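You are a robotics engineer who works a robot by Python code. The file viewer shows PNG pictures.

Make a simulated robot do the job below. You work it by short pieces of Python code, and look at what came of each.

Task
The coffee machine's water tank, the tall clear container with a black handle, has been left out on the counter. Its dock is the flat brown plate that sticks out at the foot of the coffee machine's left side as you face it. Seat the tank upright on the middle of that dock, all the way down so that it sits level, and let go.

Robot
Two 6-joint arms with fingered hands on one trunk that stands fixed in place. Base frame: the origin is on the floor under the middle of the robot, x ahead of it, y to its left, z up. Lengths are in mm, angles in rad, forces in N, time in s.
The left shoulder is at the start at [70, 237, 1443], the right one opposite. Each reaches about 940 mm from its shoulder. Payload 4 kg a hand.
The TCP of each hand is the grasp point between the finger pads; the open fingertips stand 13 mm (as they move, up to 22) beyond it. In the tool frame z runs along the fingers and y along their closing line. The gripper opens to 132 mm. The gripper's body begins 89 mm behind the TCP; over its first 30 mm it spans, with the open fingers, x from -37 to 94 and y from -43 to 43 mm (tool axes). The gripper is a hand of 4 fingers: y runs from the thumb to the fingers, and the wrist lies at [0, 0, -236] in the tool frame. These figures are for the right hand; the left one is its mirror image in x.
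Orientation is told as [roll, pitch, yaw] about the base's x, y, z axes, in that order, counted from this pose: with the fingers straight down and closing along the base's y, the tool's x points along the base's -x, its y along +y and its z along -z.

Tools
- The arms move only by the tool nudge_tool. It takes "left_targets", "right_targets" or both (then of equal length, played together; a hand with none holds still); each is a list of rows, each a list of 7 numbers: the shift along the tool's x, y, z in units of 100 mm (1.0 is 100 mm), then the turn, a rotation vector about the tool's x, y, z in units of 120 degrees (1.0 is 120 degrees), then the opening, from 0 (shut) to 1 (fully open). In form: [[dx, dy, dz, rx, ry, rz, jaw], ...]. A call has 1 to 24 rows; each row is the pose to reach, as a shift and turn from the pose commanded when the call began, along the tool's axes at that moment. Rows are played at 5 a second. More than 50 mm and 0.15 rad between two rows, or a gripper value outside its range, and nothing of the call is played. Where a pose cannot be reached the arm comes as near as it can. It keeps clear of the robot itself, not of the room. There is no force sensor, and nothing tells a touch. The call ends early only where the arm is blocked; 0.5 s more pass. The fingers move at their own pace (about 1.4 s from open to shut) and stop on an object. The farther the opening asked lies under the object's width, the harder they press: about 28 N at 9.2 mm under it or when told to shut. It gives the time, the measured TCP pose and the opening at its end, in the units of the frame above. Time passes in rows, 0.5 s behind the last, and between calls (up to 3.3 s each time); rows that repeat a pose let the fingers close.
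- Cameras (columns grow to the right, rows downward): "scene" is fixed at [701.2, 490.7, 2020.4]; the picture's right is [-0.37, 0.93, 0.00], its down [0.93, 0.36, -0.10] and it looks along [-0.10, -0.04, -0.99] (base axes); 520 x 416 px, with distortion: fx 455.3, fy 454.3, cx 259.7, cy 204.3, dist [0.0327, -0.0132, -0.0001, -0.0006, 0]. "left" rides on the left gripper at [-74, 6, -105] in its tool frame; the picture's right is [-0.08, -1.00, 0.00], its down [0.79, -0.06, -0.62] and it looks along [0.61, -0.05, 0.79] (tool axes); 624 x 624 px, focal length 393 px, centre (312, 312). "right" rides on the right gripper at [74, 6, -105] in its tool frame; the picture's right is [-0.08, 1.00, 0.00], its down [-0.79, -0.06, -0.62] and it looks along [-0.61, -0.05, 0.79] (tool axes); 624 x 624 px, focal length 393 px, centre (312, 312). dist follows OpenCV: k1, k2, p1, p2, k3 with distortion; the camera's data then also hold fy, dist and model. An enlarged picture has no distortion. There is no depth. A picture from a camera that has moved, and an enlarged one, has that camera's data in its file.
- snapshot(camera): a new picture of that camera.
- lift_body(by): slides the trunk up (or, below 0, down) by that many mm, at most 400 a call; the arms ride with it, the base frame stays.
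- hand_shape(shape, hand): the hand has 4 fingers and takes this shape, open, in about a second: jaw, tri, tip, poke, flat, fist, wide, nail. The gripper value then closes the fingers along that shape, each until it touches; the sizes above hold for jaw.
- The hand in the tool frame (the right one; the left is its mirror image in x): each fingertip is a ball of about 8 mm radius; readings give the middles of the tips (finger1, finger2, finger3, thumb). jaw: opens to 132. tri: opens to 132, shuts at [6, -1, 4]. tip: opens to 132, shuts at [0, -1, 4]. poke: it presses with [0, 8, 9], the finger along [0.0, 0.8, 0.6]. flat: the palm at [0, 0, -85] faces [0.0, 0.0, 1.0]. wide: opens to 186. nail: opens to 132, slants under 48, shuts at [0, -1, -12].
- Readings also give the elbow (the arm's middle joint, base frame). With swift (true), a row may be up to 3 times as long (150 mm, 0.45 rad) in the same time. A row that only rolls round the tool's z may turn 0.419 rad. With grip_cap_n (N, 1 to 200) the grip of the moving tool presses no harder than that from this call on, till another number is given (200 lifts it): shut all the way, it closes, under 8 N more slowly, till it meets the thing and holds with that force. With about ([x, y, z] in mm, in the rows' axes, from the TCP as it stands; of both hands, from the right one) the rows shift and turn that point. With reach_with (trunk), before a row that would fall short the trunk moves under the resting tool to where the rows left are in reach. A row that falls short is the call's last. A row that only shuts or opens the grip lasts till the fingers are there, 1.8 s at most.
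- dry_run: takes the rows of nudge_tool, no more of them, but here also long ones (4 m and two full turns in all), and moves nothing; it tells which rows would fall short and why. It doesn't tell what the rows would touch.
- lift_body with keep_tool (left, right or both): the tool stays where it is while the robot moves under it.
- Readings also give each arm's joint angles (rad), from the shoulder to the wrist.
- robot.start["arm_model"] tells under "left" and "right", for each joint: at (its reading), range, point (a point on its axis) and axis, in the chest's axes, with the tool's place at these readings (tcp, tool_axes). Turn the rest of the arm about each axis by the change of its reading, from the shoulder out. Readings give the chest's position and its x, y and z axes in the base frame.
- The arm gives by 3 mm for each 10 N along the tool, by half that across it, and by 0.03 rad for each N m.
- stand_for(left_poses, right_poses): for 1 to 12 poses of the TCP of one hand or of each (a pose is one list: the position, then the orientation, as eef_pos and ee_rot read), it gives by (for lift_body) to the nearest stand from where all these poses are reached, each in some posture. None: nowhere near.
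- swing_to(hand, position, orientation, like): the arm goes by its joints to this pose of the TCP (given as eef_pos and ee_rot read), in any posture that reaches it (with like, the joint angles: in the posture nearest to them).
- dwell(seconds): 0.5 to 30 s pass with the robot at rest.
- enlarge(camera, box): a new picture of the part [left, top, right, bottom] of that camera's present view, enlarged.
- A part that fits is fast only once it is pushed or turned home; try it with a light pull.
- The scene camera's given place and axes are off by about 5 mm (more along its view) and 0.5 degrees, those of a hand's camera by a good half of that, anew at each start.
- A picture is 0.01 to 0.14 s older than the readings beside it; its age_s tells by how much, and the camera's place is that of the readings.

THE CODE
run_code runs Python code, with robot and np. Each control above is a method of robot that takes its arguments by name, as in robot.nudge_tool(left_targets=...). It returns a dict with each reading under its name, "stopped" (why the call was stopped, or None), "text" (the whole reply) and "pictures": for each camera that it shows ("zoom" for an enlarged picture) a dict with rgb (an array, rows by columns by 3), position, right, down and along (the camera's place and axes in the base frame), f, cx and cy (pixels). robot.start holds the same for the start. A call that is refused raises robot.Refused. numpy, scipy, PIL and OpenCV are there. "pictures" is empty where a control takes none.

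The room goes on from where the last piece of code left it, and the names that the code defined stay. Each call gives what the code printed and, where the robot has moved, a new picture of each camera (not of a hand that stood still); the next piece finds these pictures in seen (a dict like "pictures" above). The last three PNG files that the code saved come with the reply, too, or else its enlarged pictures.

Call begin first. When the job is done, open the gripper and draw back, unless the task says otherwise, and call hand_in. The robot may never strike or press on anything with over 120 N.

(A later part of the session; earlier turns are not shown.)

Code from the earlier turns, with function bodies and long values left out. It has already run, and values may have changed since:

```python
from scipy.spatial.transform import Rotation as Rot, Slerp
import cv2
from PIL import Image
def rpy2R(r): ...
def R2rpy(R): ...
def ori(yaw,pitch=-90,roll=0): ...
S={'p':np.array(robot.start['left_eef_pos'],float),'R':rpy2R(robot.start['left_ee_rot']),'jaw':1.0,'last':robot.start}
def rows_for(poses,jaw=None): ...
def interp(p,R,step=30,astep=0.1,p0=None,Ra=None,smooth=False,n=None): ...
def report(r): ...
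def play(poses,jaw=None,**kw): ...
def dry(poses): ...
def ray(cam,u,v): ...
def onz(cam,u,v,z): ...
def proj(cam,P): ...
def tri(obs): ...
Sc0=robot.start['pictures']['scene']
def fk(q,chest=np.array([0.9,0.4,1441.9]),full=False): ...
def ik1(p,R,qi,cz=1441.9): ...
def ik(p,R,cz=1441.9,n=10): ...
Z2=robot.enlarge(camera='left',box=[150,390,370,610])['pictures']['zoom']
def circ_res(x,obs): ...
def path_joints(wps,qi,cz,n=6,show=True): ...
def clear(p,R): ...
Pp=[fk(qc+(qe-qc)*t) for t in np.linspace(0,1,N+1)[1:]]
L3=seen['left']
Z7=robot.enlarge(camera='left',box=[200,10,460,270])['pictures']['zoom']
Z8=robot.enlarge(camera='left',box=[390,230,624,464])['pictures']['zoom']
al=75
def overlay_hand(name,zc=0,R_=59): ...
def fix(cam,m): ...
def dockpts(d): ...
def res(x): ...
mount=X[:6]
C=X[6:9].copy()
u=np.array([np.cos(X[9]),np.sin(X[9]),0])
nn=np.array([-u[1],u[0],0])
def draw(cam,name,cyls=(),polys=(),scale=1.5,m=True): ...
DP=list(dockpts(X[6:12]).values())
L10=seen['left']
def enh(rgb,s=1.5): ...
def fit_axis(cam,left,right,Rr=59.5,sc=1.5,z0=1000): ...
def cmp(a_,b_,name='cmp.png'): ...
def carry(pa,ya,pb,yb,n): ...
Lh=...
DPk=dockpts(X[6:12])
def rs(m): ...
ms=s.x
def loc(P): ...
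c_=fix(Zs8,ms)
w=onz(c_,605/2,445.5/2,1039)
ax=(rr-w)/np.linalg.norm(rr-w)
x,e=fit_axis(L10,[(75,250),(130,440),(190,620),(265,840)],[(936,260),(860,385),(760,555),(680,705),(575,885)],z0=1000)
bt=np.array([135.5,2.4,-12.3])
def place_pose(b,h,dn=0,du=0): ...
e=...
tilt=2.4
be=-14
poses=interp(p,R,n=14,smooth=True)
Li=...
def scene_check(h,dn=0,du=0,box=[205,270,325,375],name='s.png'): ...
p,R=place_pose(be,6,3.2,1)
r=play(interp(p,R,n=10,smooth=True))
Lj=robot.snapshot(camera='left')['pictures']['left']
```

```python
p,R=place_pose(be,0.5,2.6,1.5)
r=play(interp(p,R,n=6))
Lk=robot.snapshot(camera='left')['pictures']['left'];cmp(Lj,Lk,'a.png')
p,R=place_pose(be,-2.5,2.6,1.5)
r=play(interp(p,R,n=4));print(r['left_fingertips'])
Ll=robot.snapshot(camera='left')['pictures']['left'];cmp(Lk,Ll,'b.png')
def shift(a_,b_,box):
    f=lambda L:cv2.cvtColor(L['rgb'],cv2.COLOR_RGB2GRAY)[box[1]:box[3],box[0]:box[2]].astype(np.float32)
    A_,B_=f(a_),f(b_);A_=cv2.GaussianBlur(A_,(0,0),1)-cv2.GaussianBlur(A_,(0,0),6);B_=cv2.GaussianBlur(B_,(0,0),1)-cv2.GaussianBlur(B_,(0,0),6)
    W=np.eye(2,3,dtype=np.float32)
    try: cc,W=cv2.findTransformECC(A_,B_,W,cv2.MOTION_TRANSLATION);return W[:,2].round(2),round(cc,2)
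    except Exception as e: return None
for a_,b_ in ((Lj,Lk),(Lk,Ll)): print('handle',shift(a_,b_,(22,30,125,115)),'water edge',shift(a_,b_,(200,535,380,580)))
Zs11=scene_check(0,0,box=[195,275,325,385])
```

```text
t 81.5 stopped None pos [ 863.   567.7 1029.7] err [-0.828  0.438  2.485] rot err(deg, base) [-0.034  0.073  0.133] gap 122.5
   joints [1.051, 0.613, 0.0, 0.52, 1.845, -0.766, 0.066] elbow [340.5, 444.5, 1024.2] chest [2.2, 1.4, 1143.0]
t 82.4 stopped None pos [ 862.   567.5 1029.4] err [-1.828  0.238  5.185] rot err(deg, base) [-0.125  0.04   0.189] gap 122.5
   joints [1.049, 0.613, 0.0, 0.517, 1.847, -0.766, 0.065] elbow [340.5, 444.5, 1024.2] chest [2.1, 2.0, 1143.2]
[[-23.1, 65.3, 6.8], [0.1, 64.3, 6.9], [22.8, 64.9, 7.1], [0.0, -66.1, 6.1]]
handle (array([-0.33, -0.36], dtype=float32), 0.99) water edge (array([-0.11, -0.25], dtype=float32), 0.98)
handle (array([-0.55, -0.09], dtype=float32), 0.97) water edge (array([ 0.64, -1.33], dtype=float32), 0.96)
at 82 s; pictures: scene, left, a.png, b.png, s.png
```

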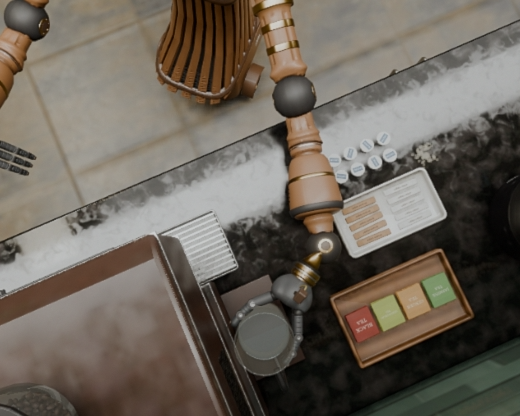

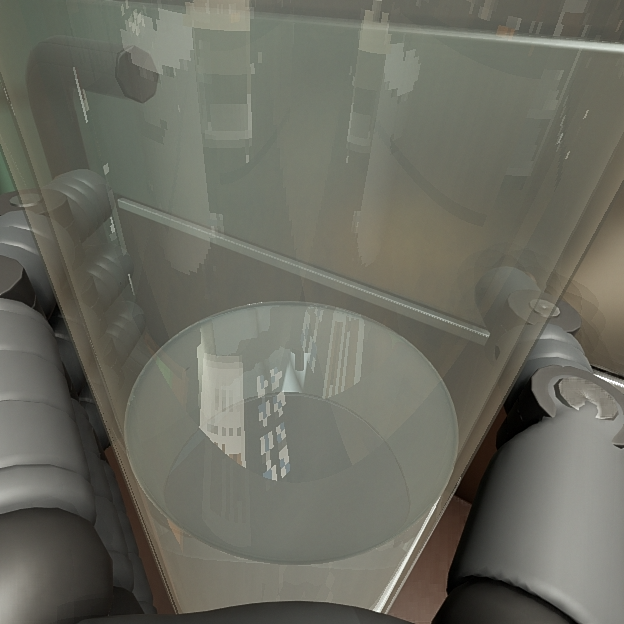

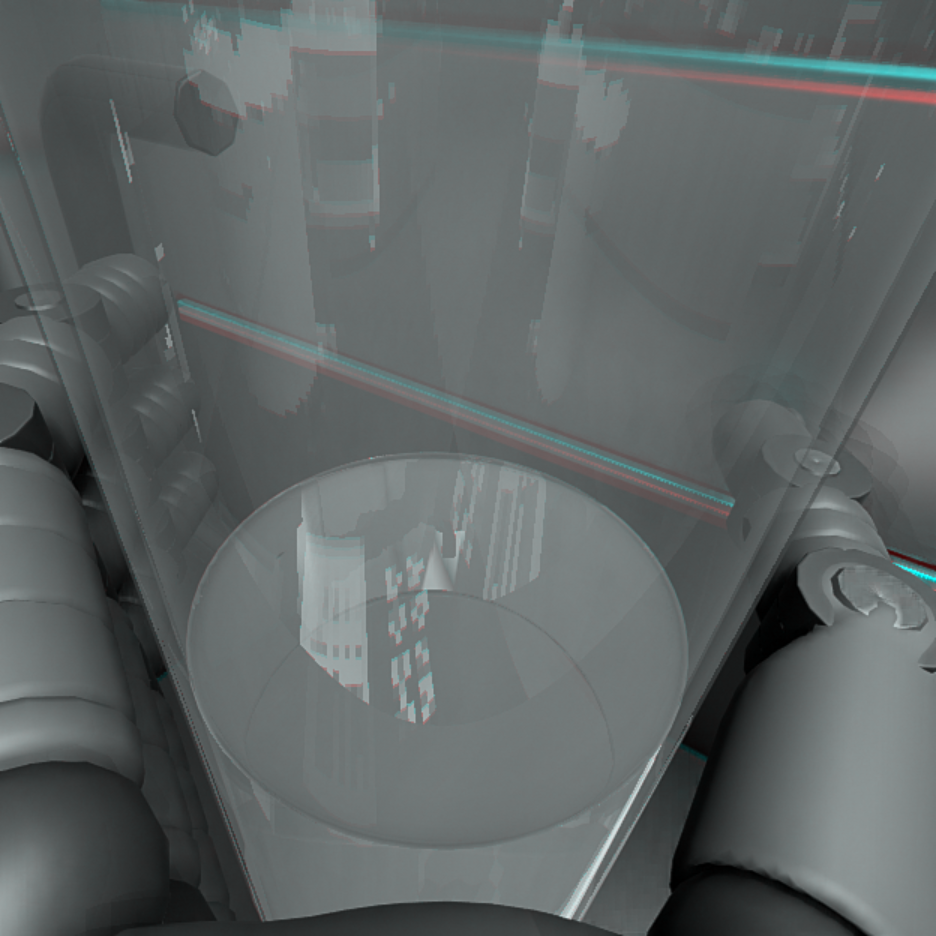

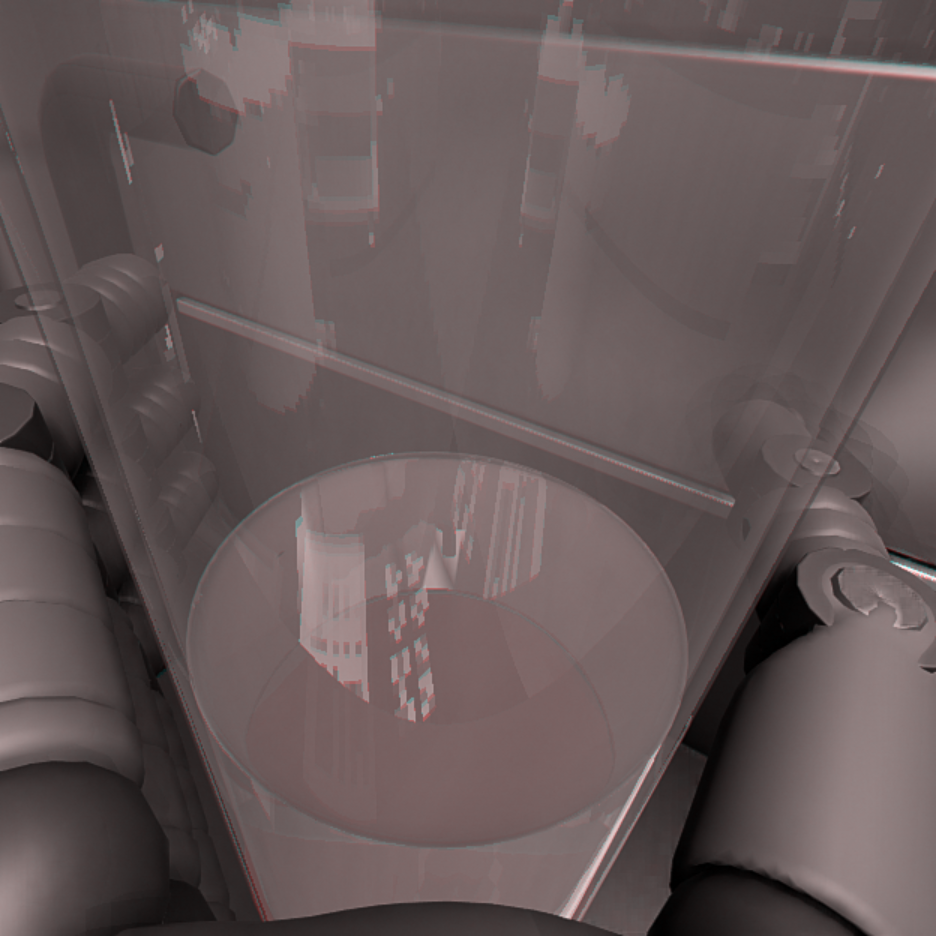

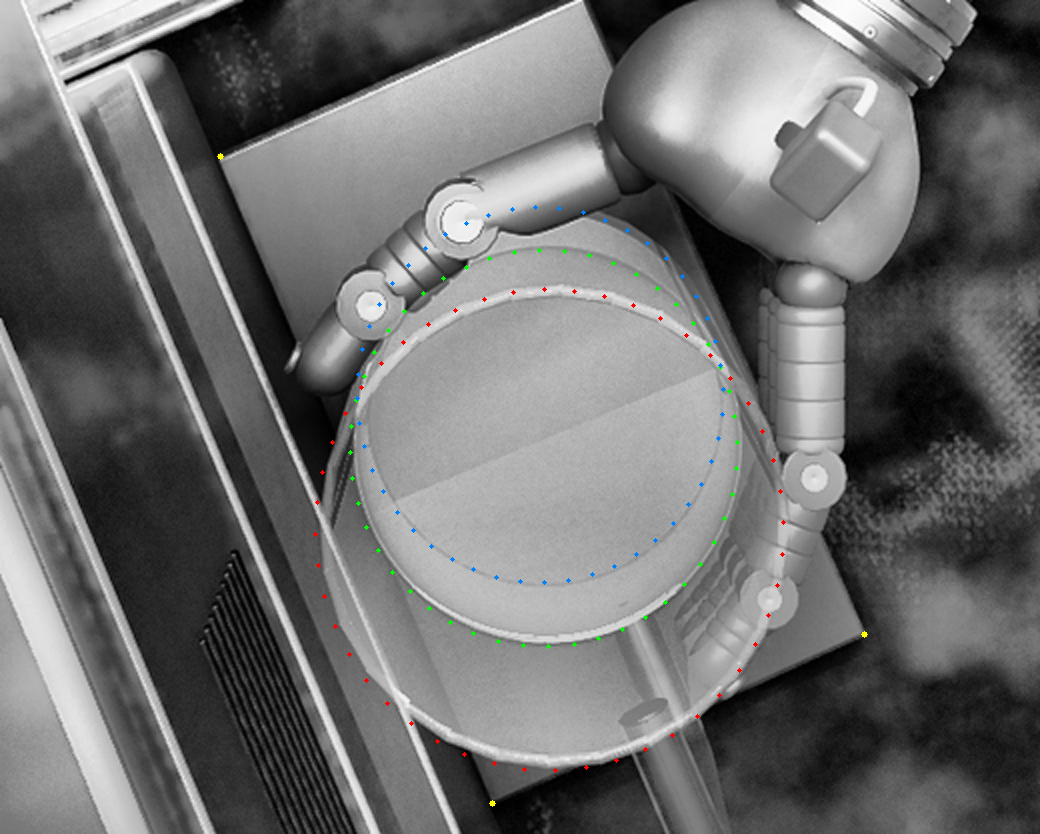

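```python
print('nail',loc(onz(fix(Zs11,ms),286/2,368/2,1029)))
p,R=place_pose(be,1.5,2.8,1.2)
r=play(interp(p,R,n=3))
r=play([(p,R)]*4,jaw=[0.58,0.66,0.70,0.74]);print(r['left_fingertips'])
Lm=robot.snapshot(camera='left')['pictures']['left'];cmp(Ll,Lm,'b.png')
Zs12=scene_check(0,0,box=[195,275,325,385])
```

```text
nail [-54.977 -55.387 138.181]
t 83.2 stopped None pos [ 862.2  567.1 1029.5] err [-1.274 -0.093  1.285] rot err(deg, base) [-0.121  0.219  0.303] gap 122.2
   joints [1.049, 0.614, 0.0, 0.524, 1.838, -0.768, 0.075] elbow [338.5, 442.1, 1021.9] chest [2.3, 2.2, 1143.0]
t 85.8 stopped None pos [ 863.8  564.9 1027.6] err [ 0.326 -2.293 -0.615] rot err(deg, base) [0.144 0.091 0.126] gap 138.8
   joints [1.061, 0.611, 0.0, 0.494, 1.848, -0.771, 0.045] elbow [340.6, 445.7, 1030.4] chest [1.2, 0.6, 1143.2]
[[-23.0, 77.7, 2.9], [0.0, 75.1, 3.8], [23.1, 75.7, 4.5], [-0.5, -79.0, 1.8]]
at 86 s; pictures: scene, left, b.png, s.png
```

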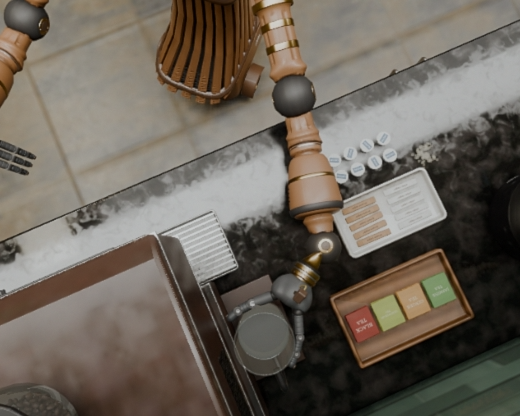

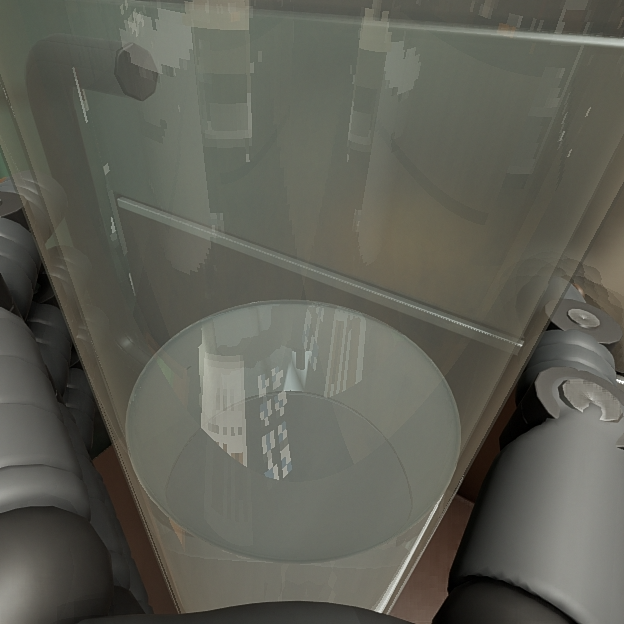

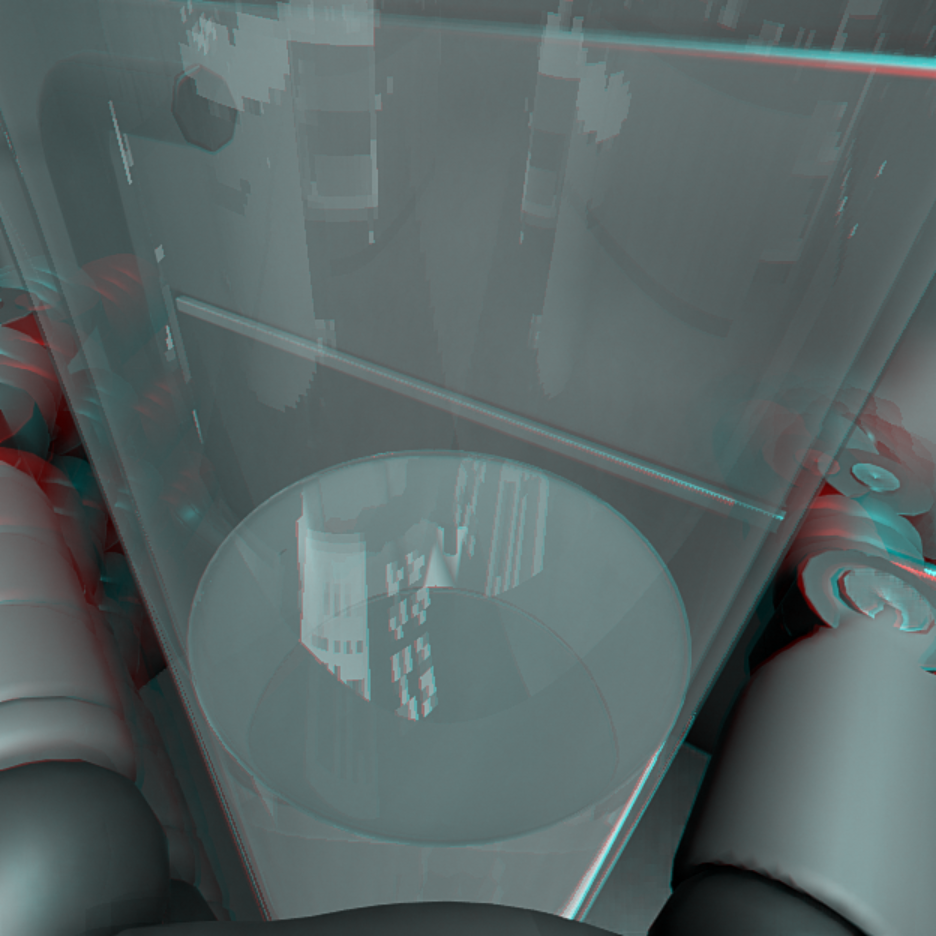

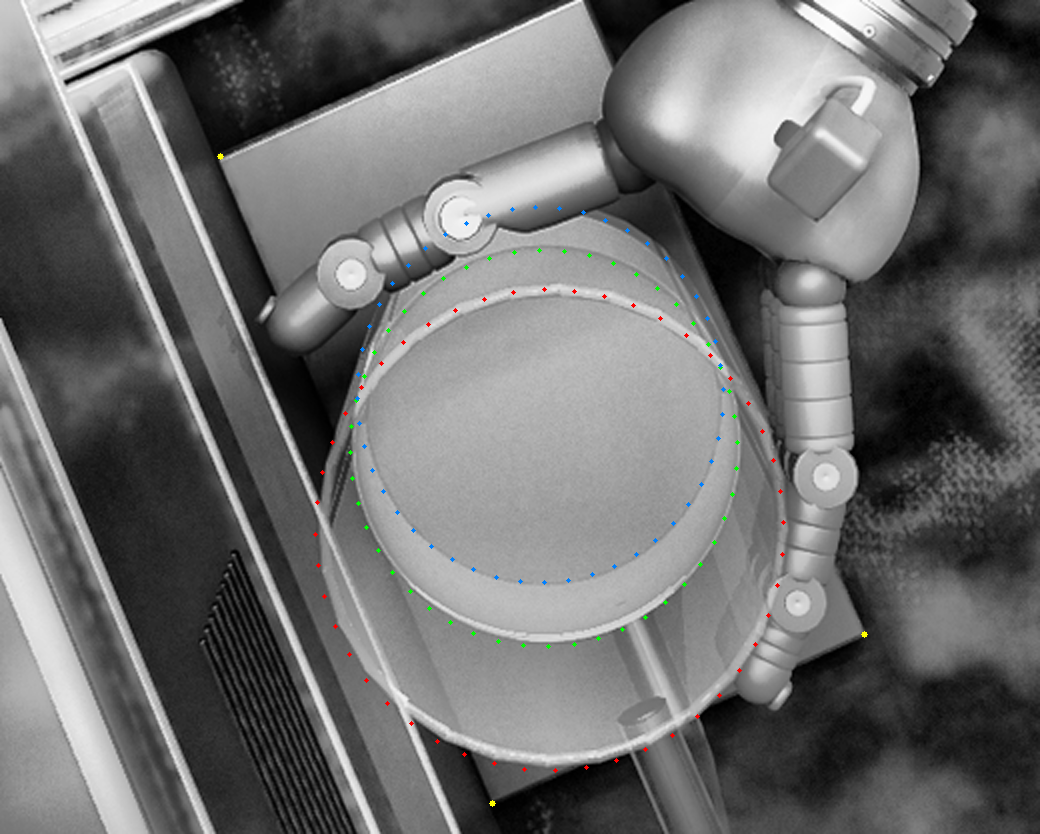

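```python
db=np.array([np.cos(np.radians(be)),np.sin(np.radians(be)),0]);dl=np.array([-db[1],db[0],0])
p1=S['p']-db*30+dl*2+[0,0,3]
p2=S['p']-db*130+dl*2+[0,0,30]
poses=interp(p1,S['R'],n=6)+interp(p2,S['R'],p0=p1,Ra=S['R'],n=8)
r=dry(poses)
if 'fall short' not in r['text']:
    r=play(poses,jaw=[0.74]*4+[0.8]*10)
Zs13=scene_check(0,0,box=[195,275,325,385]);cmp(Zs12,Zs13,'b.png')
Ln=robot.snapshot(camera='left')['pictures']['left']
draw(Ln,'ov.png',[(*C[:2],C[2],58.5,(255,0,0)),(*C[:2],C[2]+99,56.3,(0,255,0))],[(DP,(255,255,0))])
```

```text
every row is in reach
left fingertips at the last pose, as now bent (base frame): [[758.0, 674.0, 1082.0], [759.0, 673.0, 1059.0], [760.0, 673.0, 1036.0], [720.0, 523.0, 1059.0]]
t 89.1 stopped None pos [ 736.   599.7 1058.1] err [-1.82  -0.883 -0.115] rot err(deg, base) [0.141 0.091 0.184] gap 147.5
   joints [0.501, 0.96, 0.0, 1.201, 2.07, -0.593, 0.428] elbow [193.5, 531.5, 977.1] chest [0.9, 0.6, 1143.2]
at 89 s; pictures: scene, left, s.png, b.png, ov.png
```

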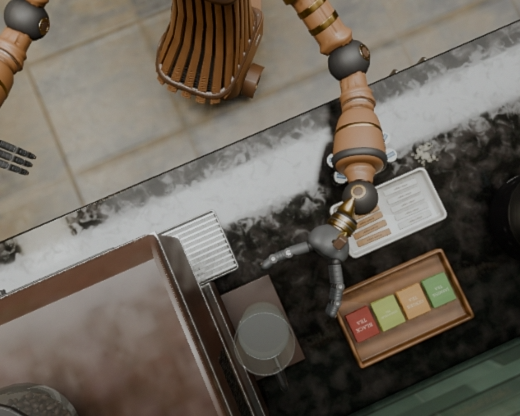

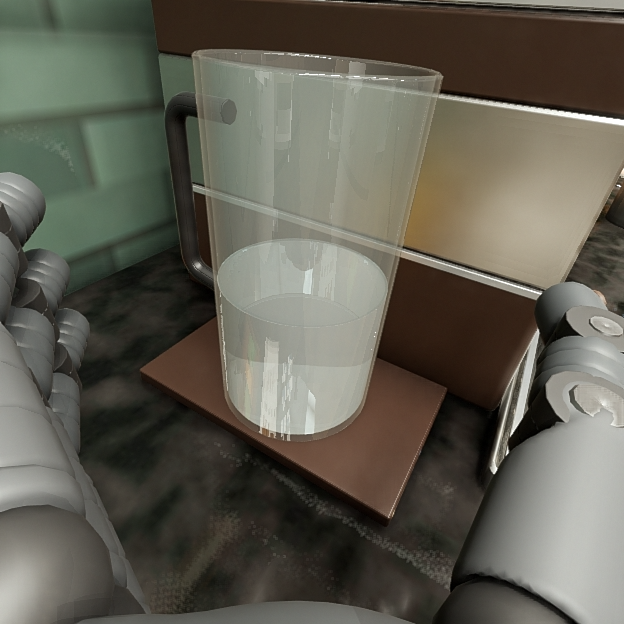

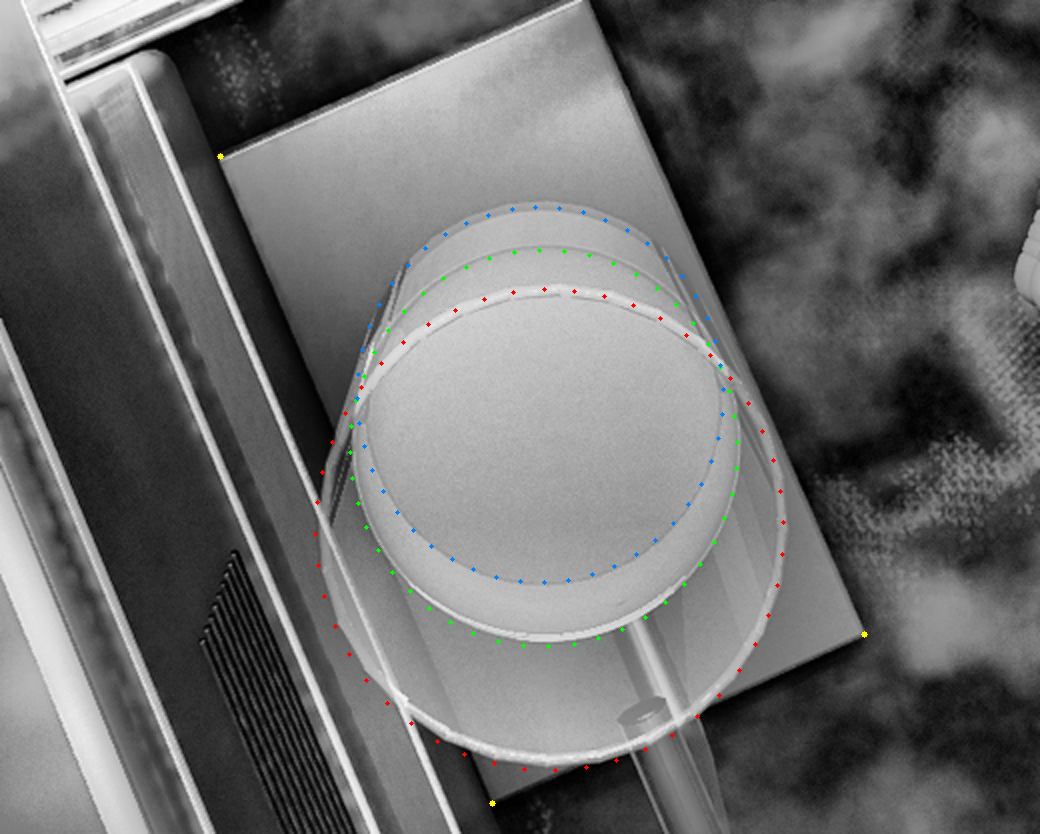

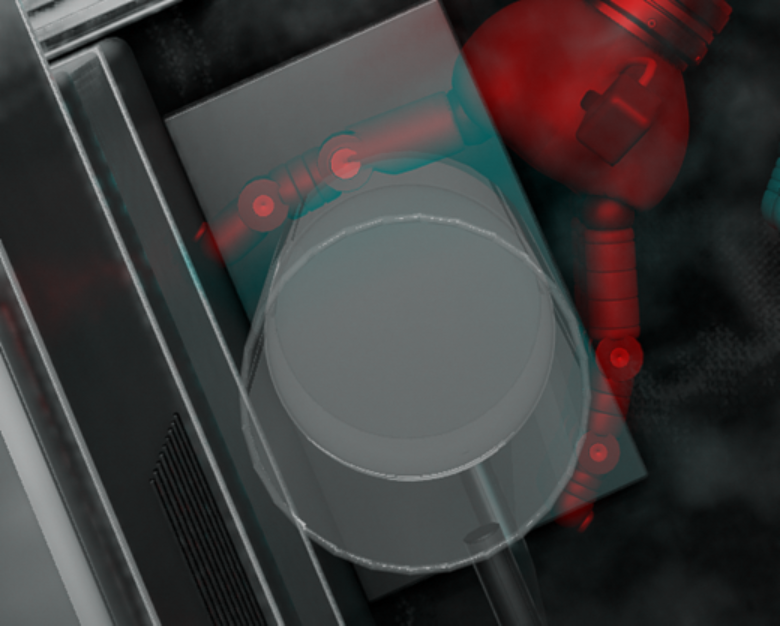

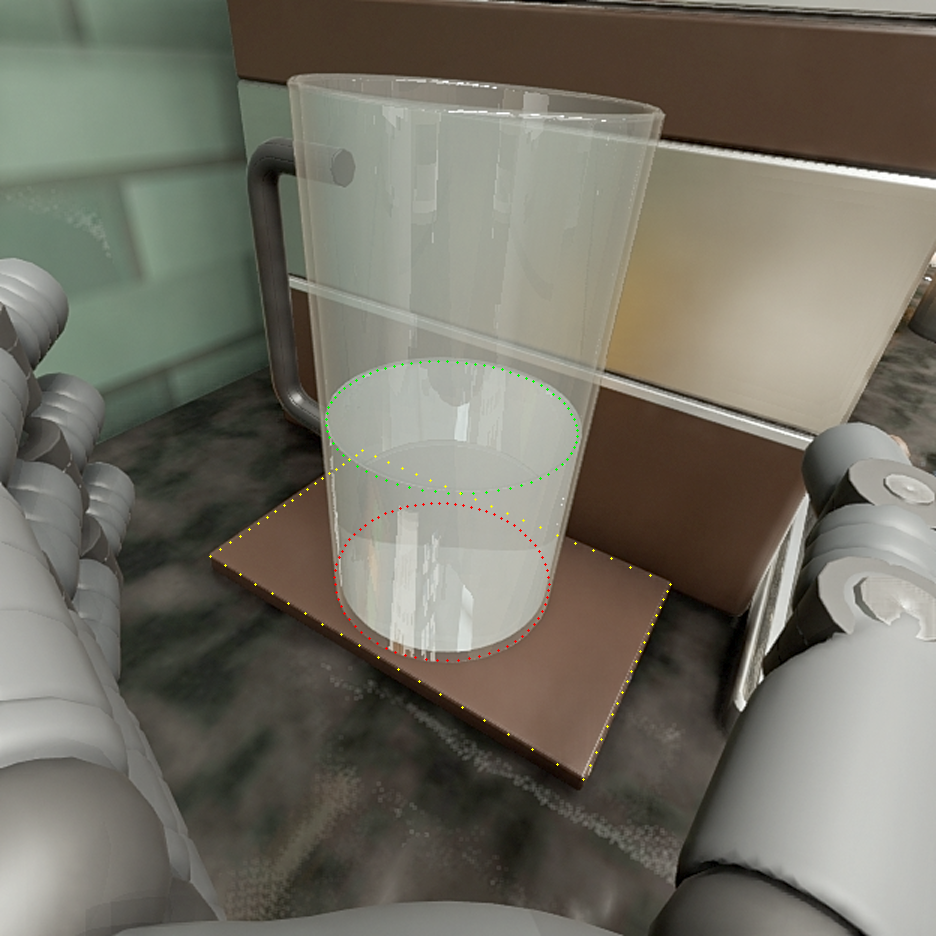

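```python
r=robot.lift_body(by=290);S['p']=S['p']+[0,0,290];report(r)
qn=np.array(r['left_joint angles']);cz=r['chest position'][2]
wps=[(S['p'],S['R']),([640,540,1360],ori(0,-95)),([550,380,1400],ori(5,-105))]
Q,E=path_joints(wps,qn,cz)
poses=[]
for (pa,Ra),(pb,Rb) in zip(wps[:-1],wps[1:]): poses+=interp(pb,Rb,p0=pa,Ra=Ra,step=20)
print('clear of machine',np.min([clear(*x)[2] for x in poses]))
r=dry(poses)
```

```text
t 93.2 stopped None pos [ 737.   600.8 1347.8] err [-0.82   0.217 -0.415] rot err(deg, base) [0.137 0.092 0.069] gap 147.5
   joints [0.504, 0.96, 0.0, 1.199, 2.068, -0.595, 0.429] elbow [193.5, 530.1, 1269.5] chest [0.3, -1.0, 1431.0]
   maxerr 26.5 margins [0.793 0.994 0.064 0.408 0.884 1.709] min|q5| 0.12 max step [0.191 0.177 0.13  0.784 0.264 0.941] end [-0.359  1.571  0.     2.449  2.432  1.123  0.408] elbow [ 100.  595. 1421.]
clear of machine 117.89264070936082
left hand would fall short: row 4, 5, 6, 7, 8, 9, 10, 11, 12, 13, 14, 15, 16 (row 4: the arm can't take that pose from this posture; short by 16.0 mm and 0.035 rad; the last pose is in reach with the trunk moved by -250.0 mm; with reach_with the robot looks for a place from which the rows are in reach)
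left fingertips at the last pose, as now bent (base frame): [[536.0, 460.0, 1422.0], [543.0, 461.0, 1400.0], [549.0, 461.0, 1378.0], [555.0, 295.0, 1399.0]]
at 93 s; pictures: scene, right, left
```

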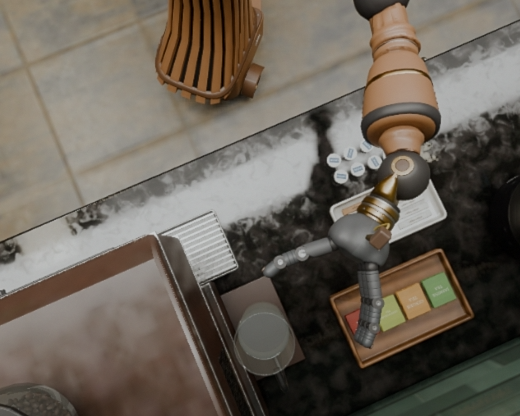

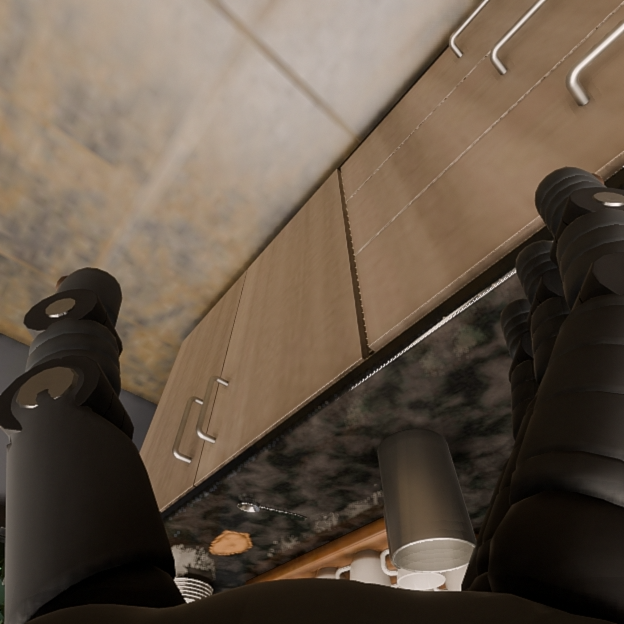

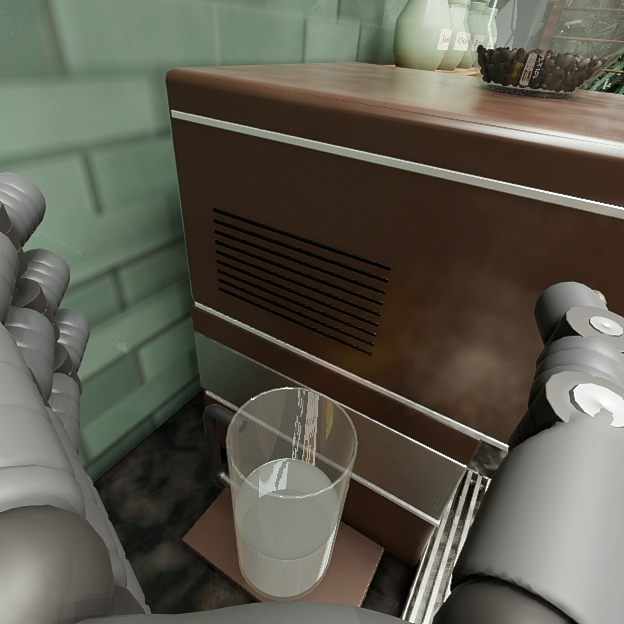

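```python
ch=np.array([0.9,0.4,cz])
qv=np.array([-0.16,0.70,0,2.38,-0.6,-0.45,1.9])
qm=np.array([0.1,0.95,0,1.9,0.9,-0.6,1.3])
Qs=[qn+(qm-qn)*t for t in np.linspace(0,1,17)[1:]]+[qm+(qv-qm)*t for t in np.linspace(0,1,19)[1:]]
Pv=[fk(q,ch) for q in Qs]
print(np.array([np.r_[x[0],clear(*x)[2]] for x in Pv]).round()[::3]);print(Pv[-1])
allp=[(S['p'],S['R'])]+Pv
print('steps',max(np.linalg.norm(a_[0]-b_[0]) for a_,b_ in zip(allp[:-1],allp[1:])),max(Rot.from_matrix(a_[1].T@b_[1]).magnitude() for a_,b_ in zip(allp[:-1],allp[1:])))
r=dry(Pv[1::2])
```

```text
[[ 737.  585. 1336.  114.]
 [ 730.  544. 1305.   88.]
 [ 720.  508. 1277.   69.]
 [ 705.  476. 1256.   54.]
 [ 688.  445. 1241.   51.]
 [ 669.  414. 1235.   71.]
 [ 662.  399. 1240.   80.]
 [ 652.  382. 1253.   85.]
 [ 637.  364. 1273.   91.]
 [ 618.  345. 1299.  102.]
 [ 593.  325. 1329.  119.]
 [ 563.  305. 1361.  142.]]
(array([ 563.484,  305.476, 1360.916]), array([[ 0.264, -0.197,  0.944],
       [ 0.75 ,  0.658, -0.072],
       [-0.607,  0.727,  0.321]]))
steps 19.89259733629984 0.05019897592952804
every row is in reach
left fingertips at the last pose, as now bent (base frame): [[541.0, 341.0, 1434.0], [548.0, 359.0, 1421.0], [554.0, 376.0, 1407.0], [578.0, 250.0, 1299.0]]
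at 93 s; pictures: scene
```

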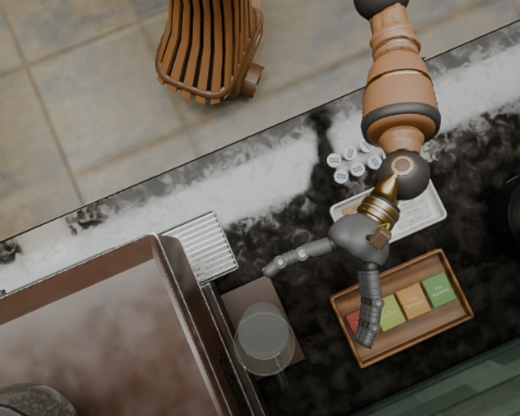

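```python
wps=[(S['p'],S['R']),([700,610,1270],ori(5,-70)),([600,520,1230],ori(30,-70)),Pp[-1]]
Q,E=path_joints(wps,qn,cz)
poses=[]
for (pa,Ra),(pb,Rb) in zip(wps[:-1],wps[1:]): poses+=interp(pb,Rb,p0=pa,Ra=Ra,step=25)
print(len(poses),'clear of machine',np.min([clear(*x)[2] for x in poses]))
r=dry(poses)
if 'fall short' not in r['text']:
    r=play(poses)
    Sf=robot.snapshot(camera='scene')['pictures']['scene'];cmp(Sc0,Sf,'scmp.png')
    back=Pp[21:-1][::-1]
    r=dry(back)
    if 'fall short' not in r['text']: r=play(back)
```

```text
maxerr 0.0 margins [1.097 0.569 0.101 0.93  0.525 0.348] min|q5| 0.47 max step [0.109 0.178 0.13  0.25  0.137 0.342] end [-0.055  0.167  0.     2.412 -0.745 -1.445  2.247] elbow [  82.  297. 1077.]
18 clear of machine 125.80868229394292
every row is in reach
left fingertips at the last pose, as now bent (base frame): [[431.0, 487.0, 1242.0], [427.0, 483.0, 1219.0], [423.0, 477.0, 1197.0], [553.0, 374.0, 1220.0]]
t 97.3 stopped None pos [ 488.9  426.7 1219.7] err [-1.1 -3.3 -0.3] rot err(deg, base) [-0.274 -0.003 -0.239] gap 147.5
   joints [-0.059, 0.169, 0.0, 2.417, -0.737, -1.447, 2.248] elbow [80.4, 298.7, 1078.2] chest [-0.4, -1.7, 1430.9]
every row is in reach
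left fingertips at the last pose, as now bent (base frame): [[510.0, 360.0, 1468.0], [519.0, 376.0, 1455.0], [527.0, 392.0, 1441.0], [575.0, 258.0, 1353.0]]
t 100.2 stopped None pos [ 545.3  317.1 1405.8] err [-2.34  -1.583  0.709] rot err(deg, base) [-0.033 -0.142  0.017] gap 147.5
   joints [-0.143, 0.654, 0.0, 2.372, -1.07, -0.447, 2.356] elbow [58.7, 456.0, 1145.7] chest [-0.9, -0.4, 1432.3]
at 100 s; pictures: scene, left, scmp.png
```

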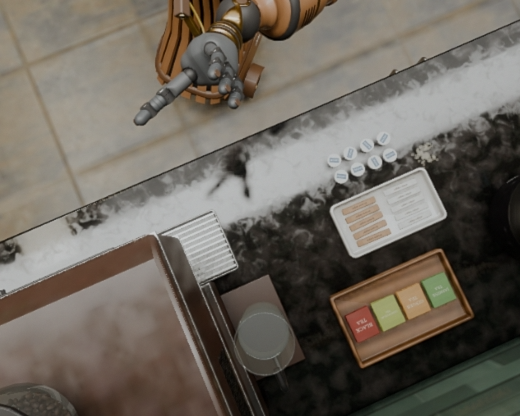

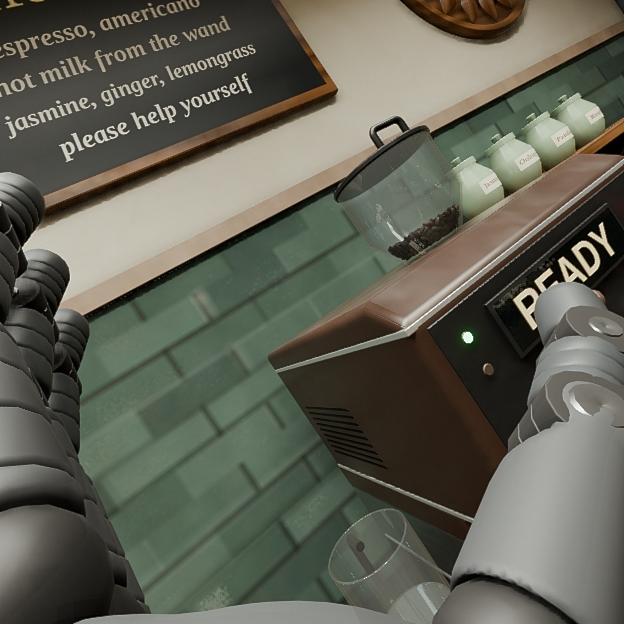

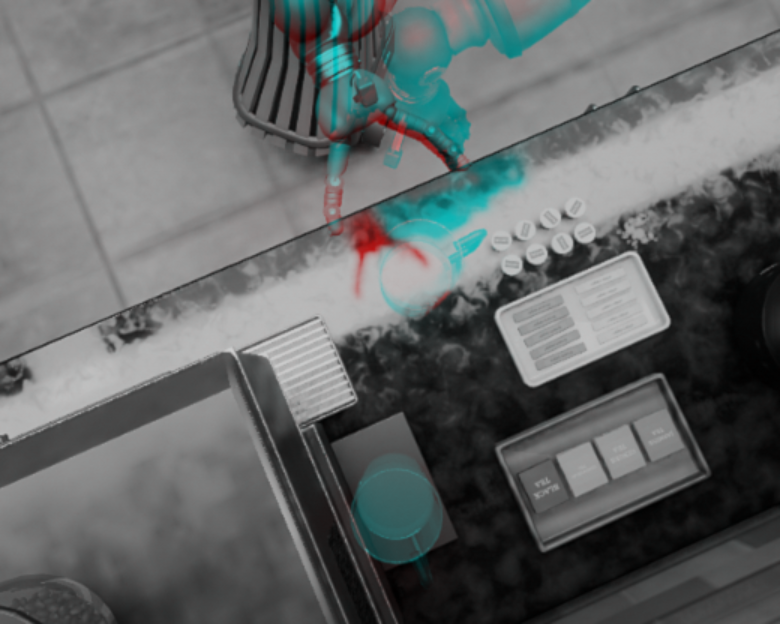

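Request:
hand_in()

```text
Handed in.
```

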